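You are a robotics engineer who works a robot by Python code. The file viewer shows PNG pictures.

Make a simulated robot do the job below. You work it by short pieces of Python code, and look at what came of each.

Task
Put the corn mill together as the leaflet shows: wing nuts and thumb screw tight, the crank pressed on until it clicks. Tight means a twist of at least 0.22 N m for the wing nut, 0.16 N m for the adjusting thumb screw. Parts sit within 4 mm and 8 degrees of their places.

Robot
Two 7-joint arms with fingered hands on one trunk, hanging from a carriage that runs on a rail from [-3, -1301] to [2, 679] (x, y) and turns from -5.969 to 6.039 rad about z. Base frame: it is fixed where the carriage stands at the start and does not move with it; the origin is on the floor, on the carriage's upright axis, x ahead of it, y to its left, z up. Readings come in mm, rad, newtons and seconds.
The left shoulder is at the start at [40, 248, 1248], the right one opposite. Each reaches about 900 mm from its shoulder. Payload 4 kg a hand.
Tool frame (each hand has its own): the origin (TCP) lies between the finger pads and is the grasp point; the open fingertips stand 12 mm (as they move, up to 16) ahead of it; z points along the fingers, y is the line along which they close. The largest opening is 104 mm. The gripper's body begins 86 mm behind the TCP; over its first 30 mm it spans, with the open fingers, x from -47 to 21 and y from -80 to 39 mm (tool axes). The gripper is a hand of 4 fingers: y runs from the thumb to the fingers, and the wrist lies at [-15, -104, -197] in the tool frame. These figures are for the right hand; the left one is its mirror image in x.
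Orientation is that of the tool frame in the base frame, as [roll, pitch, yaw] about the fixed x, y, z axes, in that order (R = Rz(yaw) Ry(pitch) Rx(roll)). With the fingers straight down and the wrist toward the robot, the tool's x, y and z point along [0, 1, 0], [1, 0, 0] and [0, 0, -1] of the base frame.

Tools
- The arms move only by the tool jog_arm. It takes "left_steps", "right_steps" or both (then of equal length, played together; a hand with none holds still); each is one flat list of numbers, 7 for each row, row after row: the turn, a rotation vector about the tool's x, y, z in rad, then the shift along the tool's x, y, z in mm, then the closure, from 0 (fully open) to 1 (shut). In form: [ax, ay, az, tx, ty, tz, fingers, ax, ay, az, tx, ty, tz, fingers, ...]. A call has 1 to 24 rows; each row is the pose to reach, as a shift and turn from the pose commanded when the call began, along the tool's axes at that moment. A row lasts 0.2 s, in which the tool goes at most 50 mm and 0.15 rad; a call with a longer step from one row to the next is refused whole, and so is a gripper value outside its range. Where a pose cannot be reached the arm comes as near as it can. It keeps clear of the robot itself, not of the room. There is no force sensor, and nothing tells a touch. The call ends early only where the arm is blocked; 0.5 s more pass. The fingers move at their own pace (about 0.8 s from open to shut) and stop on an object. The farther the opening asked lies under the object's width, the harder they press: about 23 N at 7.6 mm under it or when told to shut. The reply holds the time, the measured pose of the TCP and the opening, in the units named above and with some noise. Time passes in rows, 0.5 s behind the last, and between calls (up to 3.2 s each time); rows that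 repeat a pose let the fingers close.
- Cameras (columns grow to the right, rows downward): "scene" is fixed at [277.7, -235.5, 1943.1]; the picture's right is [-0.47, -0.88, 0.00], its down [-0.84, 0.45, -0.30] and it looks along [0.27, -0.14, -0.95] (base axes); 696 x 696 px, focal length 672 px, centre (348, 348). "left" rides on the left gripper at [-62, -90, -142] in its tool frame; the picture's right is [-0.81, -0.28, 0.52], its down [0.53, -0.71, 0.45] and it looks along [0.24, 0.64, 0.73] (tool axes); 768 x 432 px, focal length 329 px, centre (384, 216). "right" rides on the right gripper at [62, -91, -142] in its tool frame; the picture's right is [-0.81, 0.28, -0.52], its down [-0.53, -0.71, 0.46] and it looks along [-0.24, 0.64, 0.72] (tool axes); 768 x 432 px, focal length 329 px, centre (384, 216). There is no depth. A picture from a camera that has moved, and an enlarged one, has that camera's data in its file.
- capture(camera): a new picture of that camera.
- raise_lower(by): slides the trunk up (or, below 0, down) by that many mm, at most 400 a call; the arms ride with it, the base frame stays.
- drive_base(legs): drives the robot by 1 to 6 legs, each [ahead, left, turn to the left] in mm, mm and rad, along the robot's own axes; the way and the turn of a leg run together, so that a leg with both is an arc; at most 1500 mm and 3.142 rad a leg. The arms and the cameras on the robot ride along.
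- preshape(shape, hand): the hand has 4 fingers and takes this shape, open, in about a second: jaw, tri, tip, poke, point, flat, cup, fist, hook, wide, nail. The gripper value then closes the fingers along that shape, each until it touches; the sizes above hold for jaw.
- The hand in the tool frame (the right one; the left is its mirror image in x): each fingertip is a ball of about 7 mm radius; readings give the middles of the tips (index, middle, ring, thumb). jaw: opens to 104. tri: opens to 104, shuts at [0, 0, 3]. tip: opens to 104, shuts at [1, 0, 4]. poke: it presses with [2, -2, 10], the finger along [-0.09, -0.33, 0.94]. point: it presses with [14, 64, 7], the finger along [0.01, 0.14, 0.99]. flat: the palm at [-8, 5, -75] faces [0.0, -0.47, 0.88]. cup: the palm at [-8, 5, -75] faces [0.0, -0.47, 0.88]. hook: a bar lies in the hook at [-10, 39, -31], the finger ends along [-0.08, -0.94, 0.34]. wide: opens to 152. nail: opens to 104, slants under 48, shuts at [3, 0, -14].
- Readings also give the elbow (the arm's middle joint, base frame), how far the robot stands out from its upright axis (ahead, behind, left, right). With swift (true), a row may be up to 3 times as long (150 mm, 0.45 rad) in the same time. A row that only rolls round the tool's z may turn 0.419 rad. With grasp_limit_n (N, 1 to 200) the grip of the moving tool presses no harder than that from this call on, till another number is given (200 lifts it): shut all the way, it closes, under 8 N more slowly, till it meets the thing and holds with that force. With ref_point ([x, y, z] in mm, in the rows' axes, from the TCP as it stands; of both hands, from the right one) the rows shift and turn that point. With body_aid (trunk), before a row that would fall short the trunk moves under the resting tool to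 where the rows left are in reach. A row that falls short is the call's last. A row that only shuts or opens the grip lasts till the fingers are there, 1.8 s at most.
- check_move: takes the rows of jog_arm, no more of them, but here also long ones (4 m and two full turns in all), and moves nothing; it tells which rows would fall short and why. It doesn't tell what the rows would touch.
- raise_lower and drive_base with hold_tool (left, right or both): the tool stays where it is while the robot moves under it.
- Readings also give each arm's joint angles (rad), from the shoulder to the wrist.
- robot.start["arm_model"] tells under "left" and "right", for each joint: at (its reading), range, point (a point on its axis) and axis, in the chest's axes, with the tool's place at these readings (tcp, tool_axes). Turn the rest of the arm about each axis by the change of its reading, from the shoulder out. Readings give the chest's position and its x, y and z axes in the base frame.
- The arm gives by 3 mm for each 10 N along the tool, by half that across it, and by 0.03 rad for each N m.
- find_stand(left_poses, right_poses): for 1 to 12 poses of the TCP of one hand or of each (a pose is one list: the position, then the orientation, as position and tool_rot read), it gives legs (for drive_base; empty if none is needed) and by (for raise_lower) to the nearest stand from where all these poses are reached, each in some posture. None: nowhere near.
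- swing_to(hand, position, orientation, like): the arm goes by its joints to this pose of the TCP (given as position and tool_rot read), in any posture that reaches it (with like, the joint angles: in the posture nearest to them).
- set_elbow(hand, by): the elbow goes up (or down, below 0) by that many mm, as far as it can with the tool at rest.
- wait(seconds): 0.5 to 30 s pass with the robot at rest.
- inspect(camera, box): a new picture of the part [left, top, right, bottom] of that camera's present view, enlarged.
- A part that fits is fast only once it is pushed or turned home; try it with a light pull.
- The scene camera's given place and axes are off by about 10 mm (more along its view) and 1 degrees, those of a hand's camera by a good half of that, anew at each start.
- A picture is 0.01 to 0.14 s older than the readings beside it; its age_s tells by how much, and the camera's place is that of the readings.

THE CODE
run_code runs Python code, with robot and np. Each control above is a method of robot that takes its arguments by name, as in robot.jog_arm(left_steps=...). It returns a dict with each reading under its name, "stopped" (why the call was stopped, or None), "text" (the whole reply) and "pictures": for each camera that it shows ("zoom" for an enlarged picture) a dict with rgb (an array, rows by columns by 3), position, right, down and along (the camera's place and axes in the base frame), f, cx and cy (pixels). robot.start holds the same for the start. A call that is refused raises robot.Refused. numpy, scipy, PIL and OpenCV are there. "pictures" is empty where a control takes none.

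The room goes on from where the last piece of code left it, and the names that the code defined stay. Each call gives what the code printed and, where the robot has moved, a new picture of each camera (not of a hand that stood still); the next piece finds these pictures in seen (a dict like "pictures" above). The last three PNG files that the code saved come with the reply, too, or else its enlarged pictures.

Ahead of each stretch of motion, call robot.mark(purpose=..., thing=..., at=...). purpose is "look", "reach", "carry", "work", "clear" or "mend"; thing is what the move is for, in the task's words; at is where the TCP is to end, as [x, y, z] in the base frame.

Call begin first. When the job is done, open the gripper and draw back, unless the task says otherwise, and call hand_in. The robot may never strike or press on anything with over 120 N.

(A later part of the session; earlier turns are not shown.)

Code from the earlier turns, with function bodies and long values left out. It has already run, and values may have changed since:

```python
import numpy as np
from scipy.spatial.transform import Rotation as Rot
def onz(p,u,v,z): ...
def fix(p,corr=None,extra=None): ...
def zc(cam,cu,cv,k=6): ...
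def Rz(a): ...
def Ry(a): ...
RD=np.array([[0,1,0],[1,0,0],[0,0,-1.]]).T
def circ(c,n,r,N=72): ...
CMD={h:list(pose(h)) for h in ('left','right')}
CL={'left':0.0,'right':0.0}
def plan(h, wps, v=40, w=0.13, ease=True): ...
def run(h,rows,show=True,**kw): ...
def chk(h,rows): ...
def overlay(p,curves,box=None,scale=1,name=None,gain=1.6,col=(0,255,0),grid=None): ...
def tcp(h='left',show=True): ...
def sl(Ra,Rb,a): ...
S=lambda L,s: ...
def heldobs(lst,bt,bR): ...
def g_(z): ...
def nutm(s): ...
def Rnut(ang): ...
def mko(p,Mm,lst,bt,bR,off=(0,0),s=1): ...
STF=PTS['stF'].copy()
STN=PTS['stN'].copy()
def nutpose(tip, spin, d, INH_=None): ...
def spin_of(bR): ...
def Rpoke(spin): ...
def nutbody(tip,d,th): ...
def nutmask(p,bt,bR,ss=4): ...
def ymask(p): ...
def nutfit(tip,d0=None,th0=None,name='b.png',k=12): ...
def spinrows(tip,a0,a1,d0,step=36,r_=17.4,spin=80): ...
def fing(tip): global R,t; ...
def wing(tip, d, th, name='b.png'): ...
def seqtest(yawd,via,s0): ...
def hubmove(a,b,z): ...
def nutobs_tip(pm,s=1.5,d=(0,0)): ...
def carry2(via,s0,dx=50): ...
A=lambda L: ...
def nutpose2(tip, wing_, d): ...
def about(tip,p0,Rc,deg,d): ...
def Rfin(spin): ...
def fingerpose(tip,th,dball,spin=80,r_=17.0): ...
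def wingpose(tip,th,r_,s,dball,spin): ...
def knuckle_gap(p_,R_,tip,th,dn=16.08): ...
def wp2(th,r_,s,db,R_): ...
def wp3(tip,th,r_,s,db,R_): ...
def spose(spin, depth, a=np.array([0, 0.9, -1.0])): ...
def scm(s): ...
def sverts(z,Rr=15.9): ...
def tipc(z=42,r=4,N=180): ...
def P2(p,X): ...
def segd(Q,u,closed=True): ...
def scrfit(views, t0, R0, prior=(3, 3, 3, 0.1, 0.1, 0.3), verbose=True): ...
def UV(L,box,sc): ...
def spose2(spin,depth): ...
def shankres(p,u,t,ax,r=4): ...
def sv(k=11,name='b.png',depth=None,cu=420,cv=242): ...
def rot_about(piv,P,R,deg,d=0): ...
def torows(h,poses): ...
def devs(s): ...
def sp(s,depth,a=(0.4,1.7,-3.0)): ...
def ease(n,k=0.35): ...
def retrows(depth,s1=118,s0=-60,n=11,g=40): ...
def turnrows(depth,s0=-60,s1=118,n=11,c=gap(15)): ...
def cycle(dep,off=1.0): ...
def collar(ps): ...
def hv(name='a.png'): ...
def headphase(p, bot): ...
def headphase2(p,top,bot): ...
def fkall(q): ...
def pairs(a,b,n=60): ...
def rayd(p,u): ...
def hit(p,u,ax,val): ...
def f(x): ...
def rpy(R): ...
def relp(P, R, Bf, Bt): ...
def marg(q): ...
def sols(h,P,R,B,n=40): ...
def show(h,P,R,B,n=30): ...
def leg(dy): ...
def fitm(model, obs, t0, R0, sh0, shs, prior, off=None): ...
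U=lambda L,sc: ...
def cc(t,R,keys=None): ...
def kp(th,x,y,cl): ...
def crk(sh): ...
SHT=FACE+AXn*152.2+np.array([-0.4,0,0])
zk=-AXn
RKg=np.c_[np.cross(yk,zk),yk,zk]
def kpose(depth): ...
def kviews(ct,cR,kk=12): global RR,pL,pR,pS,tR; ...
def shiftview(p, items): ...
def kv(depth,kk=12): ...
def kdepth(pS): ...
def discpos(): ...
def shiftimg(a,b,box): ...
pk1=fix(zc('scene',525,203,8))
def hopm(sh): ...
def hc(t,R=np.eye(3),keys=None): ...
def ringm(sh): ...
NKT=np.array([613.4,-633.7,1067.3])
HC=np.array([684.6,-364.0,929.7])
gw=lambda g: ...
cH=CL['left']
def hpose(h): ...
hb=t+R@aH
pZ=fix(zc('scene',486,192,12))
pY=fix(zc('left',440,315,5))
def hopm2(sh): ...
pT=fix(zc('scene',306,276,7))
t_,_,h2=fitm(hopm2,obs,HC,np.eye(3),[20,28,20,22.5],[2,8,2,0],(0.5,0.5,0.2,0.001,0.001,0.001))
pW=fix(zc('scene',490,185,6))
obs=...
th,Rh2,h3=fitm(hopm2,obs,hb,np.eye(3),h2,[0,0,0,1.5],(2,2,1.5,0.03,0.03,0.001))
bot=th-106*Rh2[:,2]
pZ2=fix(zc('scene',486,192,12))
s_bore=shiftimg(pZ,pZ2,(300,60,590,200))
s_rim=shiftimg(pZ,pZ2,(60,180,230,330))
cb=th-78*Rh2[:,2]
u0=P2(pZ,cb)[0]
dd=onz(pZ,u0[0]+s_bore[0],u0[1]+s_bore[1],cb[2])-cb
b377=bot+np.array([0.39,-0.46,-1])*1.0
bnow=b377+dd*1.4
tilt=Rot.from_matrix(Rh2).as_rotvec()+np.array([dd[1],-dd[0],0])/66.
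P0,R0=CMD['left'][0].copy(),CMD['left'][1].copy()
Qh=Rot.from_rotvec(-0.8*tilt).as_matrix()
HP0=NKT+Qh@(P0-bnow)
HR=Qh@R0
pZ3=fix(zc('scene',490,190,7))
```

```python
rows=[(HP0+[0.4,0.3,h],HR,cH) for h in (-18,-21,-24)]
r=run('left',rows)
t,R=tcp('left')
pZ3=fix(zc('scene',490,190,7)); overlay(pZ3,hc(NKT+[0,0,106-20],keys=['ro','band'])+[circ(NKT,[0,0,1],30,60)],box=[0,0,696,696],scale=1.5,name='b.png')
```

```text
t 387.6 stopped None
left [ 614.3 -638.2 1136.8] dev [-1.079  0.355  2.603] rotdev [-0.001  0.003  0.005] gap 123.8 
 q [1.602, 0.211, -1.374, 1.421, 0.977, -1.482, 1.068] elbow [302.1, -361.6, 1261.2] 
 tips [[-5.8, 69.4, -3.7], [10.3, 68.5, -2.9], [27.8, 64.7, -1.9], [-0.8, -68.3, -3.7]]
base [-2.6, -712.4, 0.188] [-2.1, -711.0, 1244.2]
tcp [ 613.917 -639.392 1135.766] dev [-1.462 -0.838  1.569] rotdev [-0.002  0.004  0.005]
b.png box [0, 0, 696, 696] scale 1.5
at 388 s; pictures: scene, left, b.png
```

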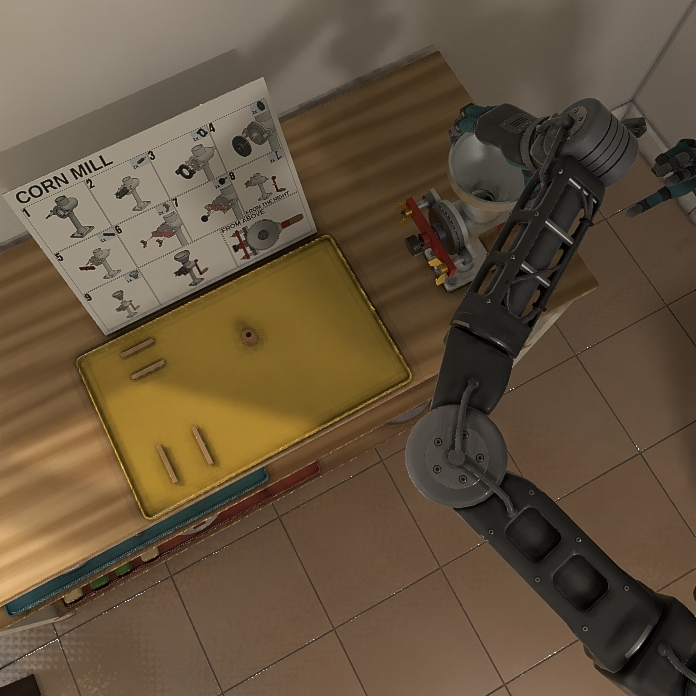

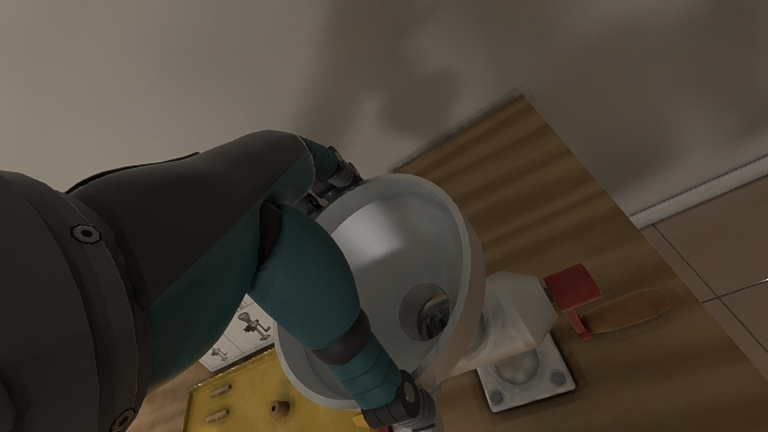

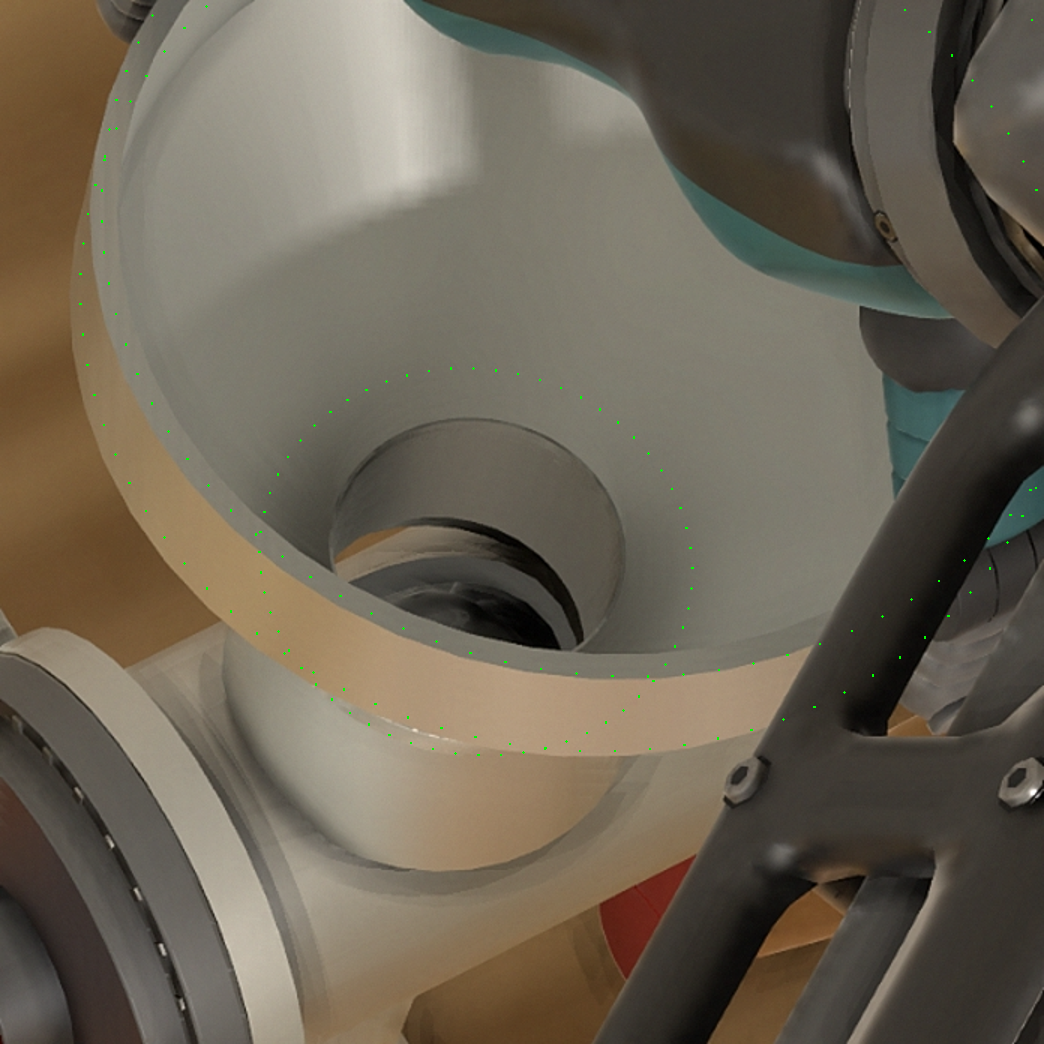

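```python
P0,R0=CMD['left'][0].copy(),CMD['left'][1].copy()
PendL=np.array([470,-480,1190.])
robot.mark(purpose='clear',thing='hopper',at=[float(x) for x in PendL])
first=[(P0+[0,0,1.5],R0,gw(134)),(P0+[0,0,2],R0,0.0),(P0+[0,0,8],R0,0.0)]
CM=[P0.copy(),R0.copy()]; cl=CL['left']; CMD['left']=[first[-1][0],R0]; CL['left']=0.0
RendL=Ry(np.radians(-12))@Rz(np.radians(-8))@RD
more=plan('left',[(P0+[0,0,48],R0,0.0),(P0+[-45,50,68],sl(R0,RendL,0.35),0.0),(PendL,RendL,0.0)],v=32)
CMD['left']=CM; CL['left']=cl
rows=first+more; c=chk('left',rows); print(c)
if c.startswith('every row'): r=run('left',rows)
pZ3=fix(zc('scene',480,205,3.6)); overlay(pZ3,hc(NKT+[0,0,106-22],keys=['ro','ri','band']),box=[0,0,696,696],scale=1.6,name='b.png')
```

```text
every row is in reach
left fingertips at the last pose, as now bent (base frame): [[535.0, -495.0, 1207.0], [537.0, -479.0, 1206.0], [535.0, -461.0, 1206.0], [402.0, -471.0, 1180.0]]
t 392.4 stopped None
left [ 468.8 -481.8 1190. ] dev [-1.2 -1.8  0. ] rotdev [-0.001  0.004  0.002] gap 151.7 
 q [1.571, 0.981, -1.203, 2.213, 1.11, -1.347, 0.902] elbow [145.0, -168.3, 1256.1] 
 tips [[-6.4, 81.3, -15.4], [10.7, 83.2, -12.5], [26.3, 83.1, -16.9], [0.5, -83.7, -15.0]]
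base [-2.6, -712.4, 0.188] [-0.5, -711.1, 1243.1]
b.png box [0, 0, 696, 696] scale 1.6
at 393 s; pictures: scene, left, b.png
```

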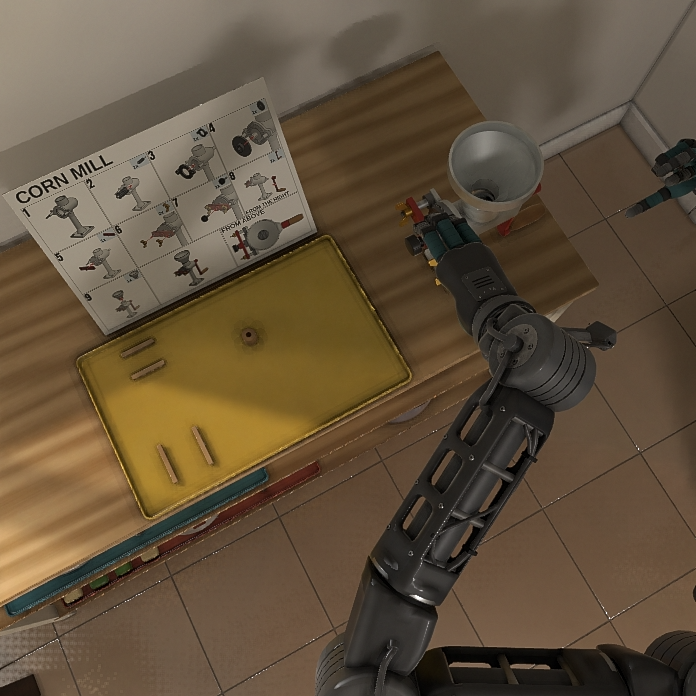

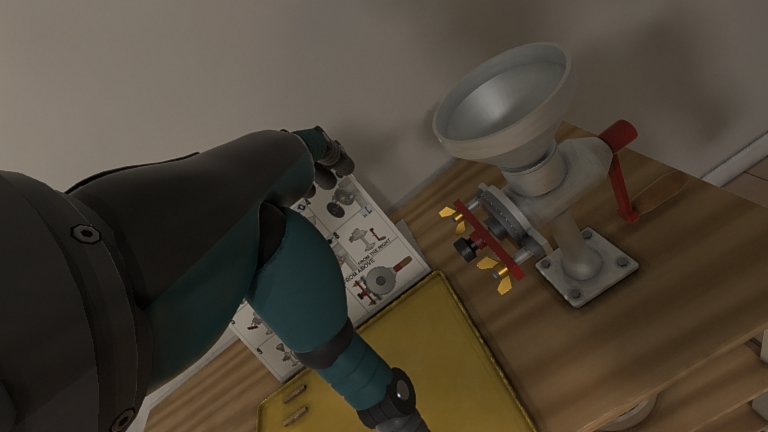

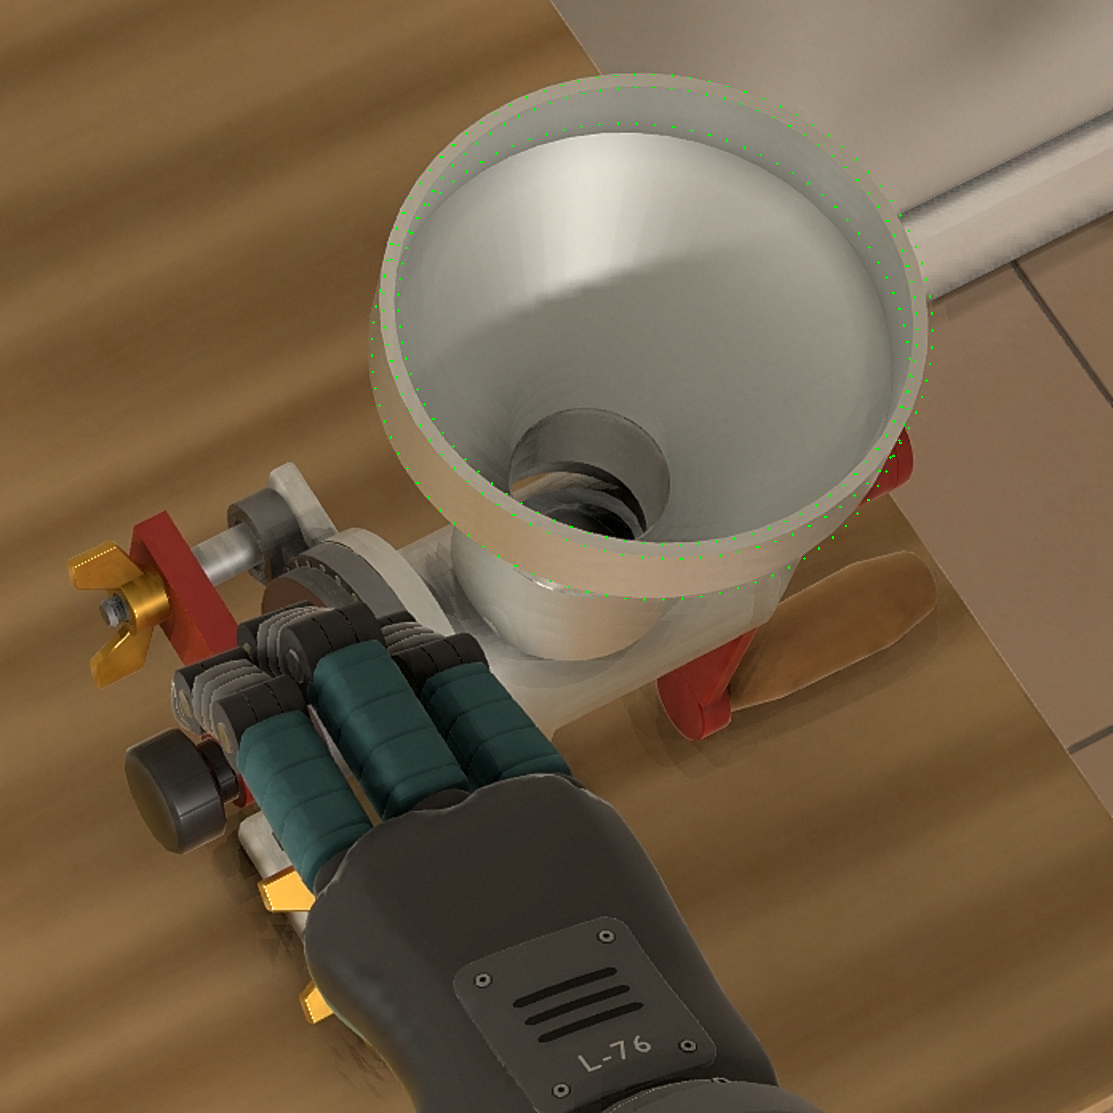

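```python
pa=fix(zc('left',570,160,3.6)); overlay(pa,[],box=[0,0,768,432],scale=1.7,name='a.png',gain=2.2)
pb=fix(zc('left',490,245,3.6))
try:
    ww=[]
    for tip,th_ in ((STN,221),(STF,243)):
        w=wing(tip,0,th_); print(type(w),np.shape(w) if not isinstance(w,(list,tuple)) else len(w))
except Exception as e: print(e)
overlay(pb,[],box=[0,0,768,432],scale=1.7,name='b.png',gain=2.2)
pS=fix(zc('scene',420,242,13)); print('screw',collar(pS))
pc=fix(zc('scene',430,232,5.5)); overlay(pc,[],box=[0,0,696,696],scale=1.3,name='c.png')
```

```text
a.png box [0, 0, 768, 432] scale 1.7
wing 287.0 depth 0.23
not enough values to unpack (expected 8, got 2)
b.png box [0, 0, 768, 432] scale 1.7
screw [20.32 20.24 20.2  20.16 20.14 20.42]
c.png box [0, 0, 696, 696] scale 1.3
at 398 s; pictures: a.png, b.png, c.png
```

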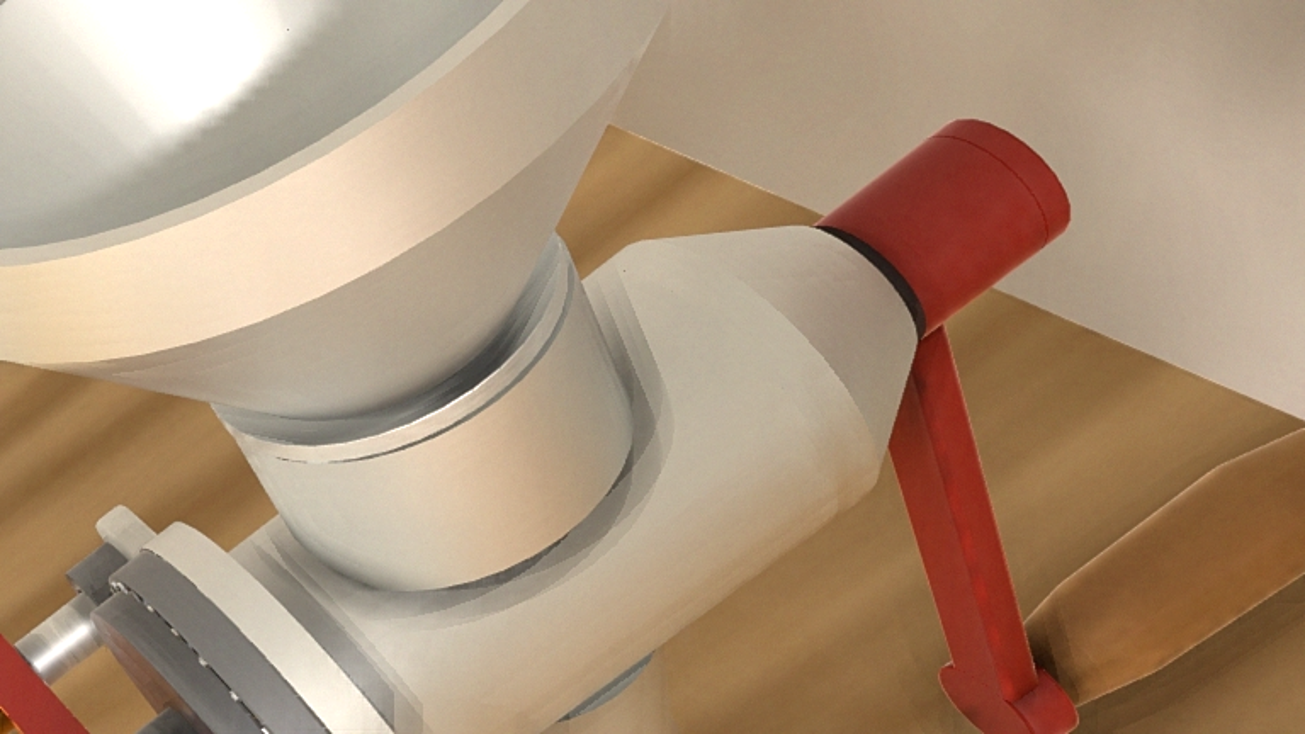

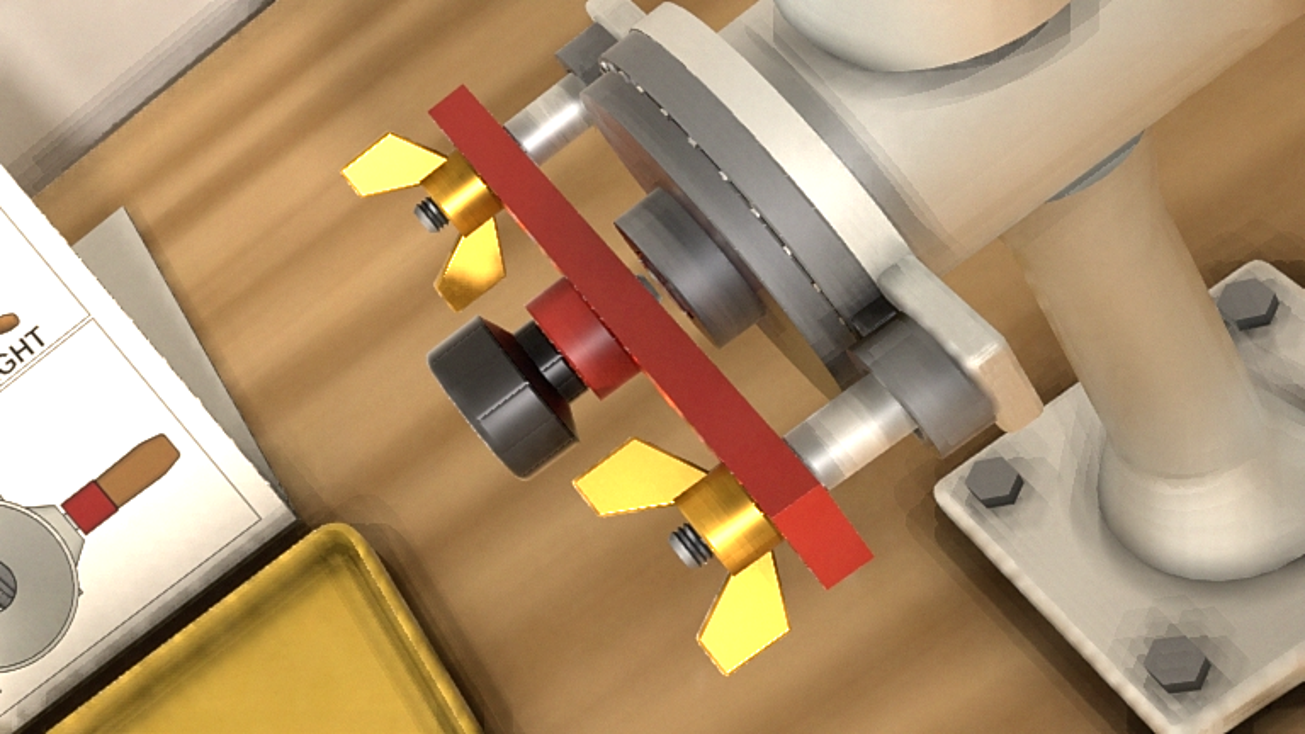

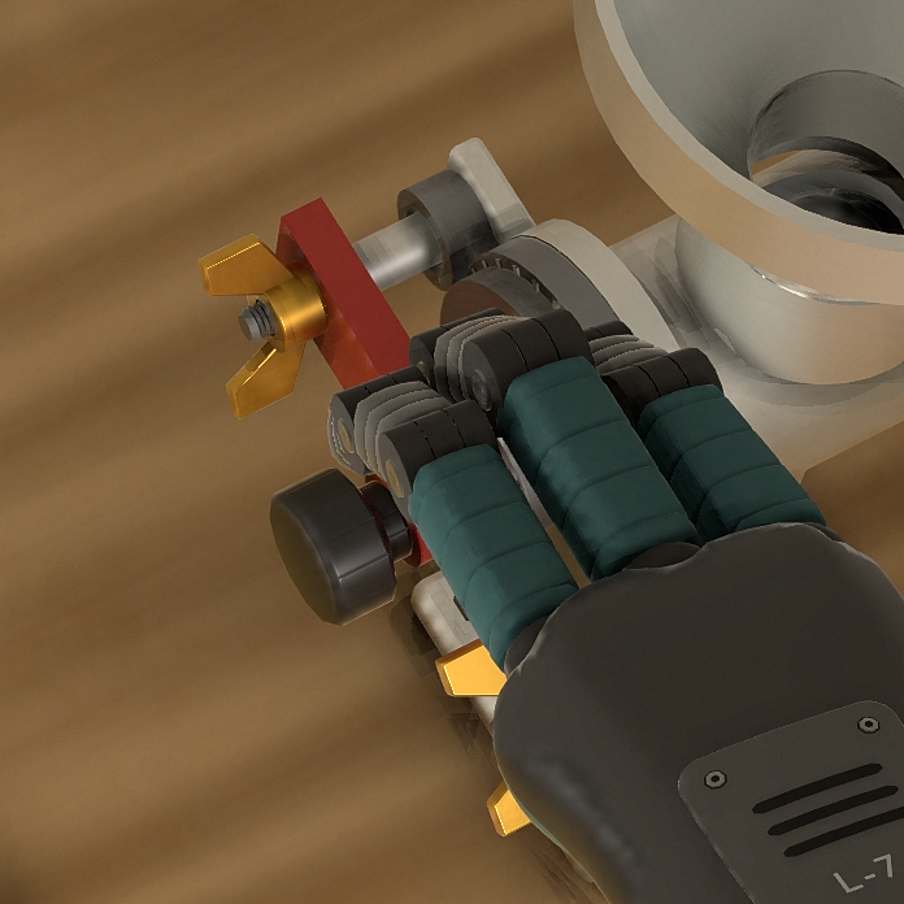

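```python
A1=zc('scene',500,195,5); L1=zc('left',600,170,3)
r=robot.wait(seconds=3)
A2=zc('scene',500,195,5); L2=zc('left',600,170,3)
print('hopper',shiftimg(A1,A2,(200,330,420,470)),'handle',shiftimg(A1,A2,(330,400,620,560)))
print('left crank end',shiftimg(L1,L2,(420,300,620,390)),'hub',shiftimg(L1,L2,(380,50,520,160)))
pk2=fix(zc('scene',525,203,8)); print('crank since release',shiftimg(pk1,pk2,(110,500,300,620)))
print(r['left_finger_gap'],r['right_finger_gap'],r['left_position'],r['right_position'])
overlay(pk2,cc(SHT+zk*(24-29.5),RKg,['bb','bt','ht','top']),box=[0,0,696,696],scale=1.2,name='a.png')
```

```text
hopper (0, 0, 1.0) handle (0, 0, 1.0)
left crank end (0, 0, 0.99) hub (0, 0, 1.0)
crank since release (0, 0, 0.99)
151.7 95.5 [468.9, -481.9, 1190.1] [500.1, -851.8, 1049.7]
a.png box [0, 0, 696, 696] scale 1.2
at 405 s; pictures: scene, a.png
```

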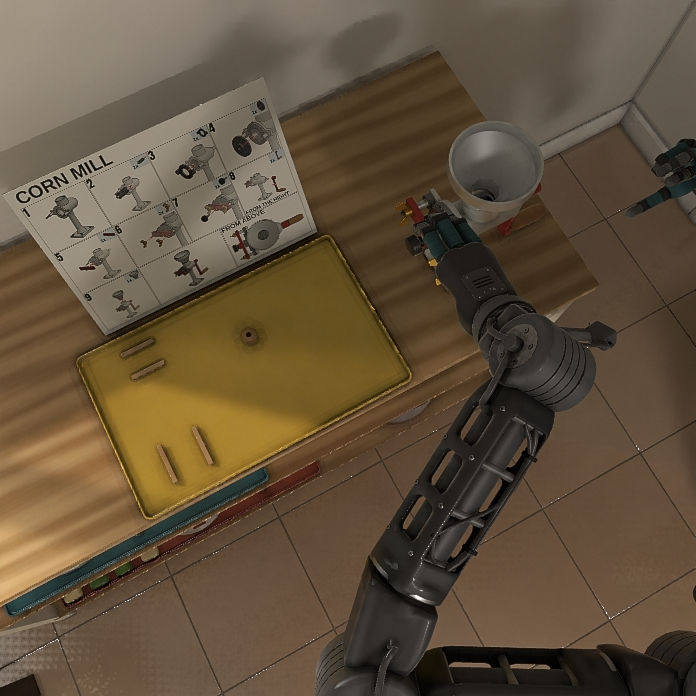

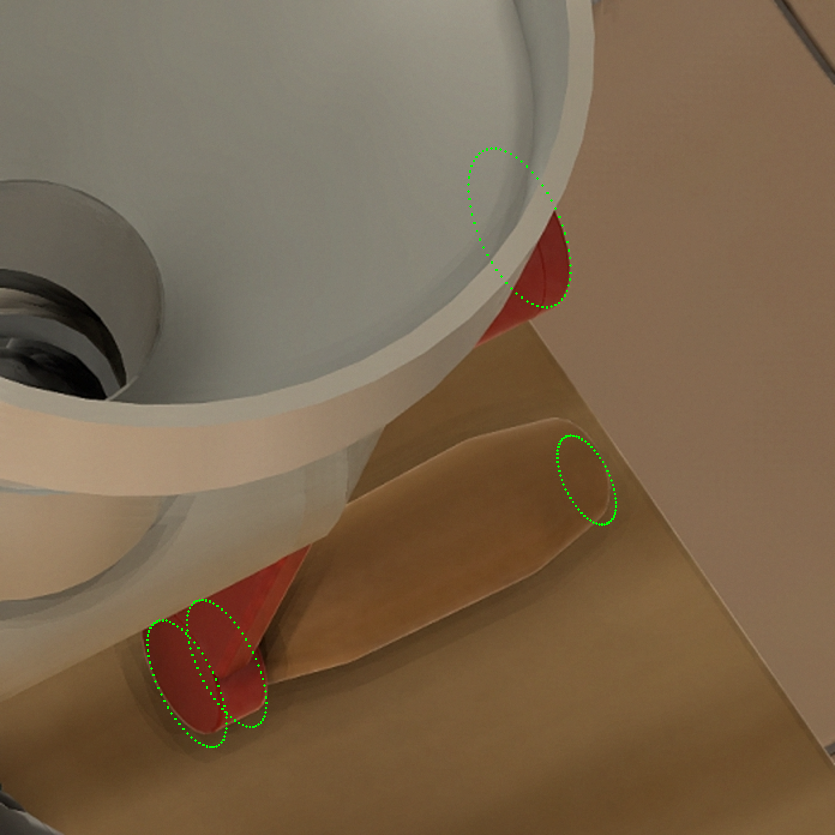

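Request:
hand_in()

```text
Handed in.
```

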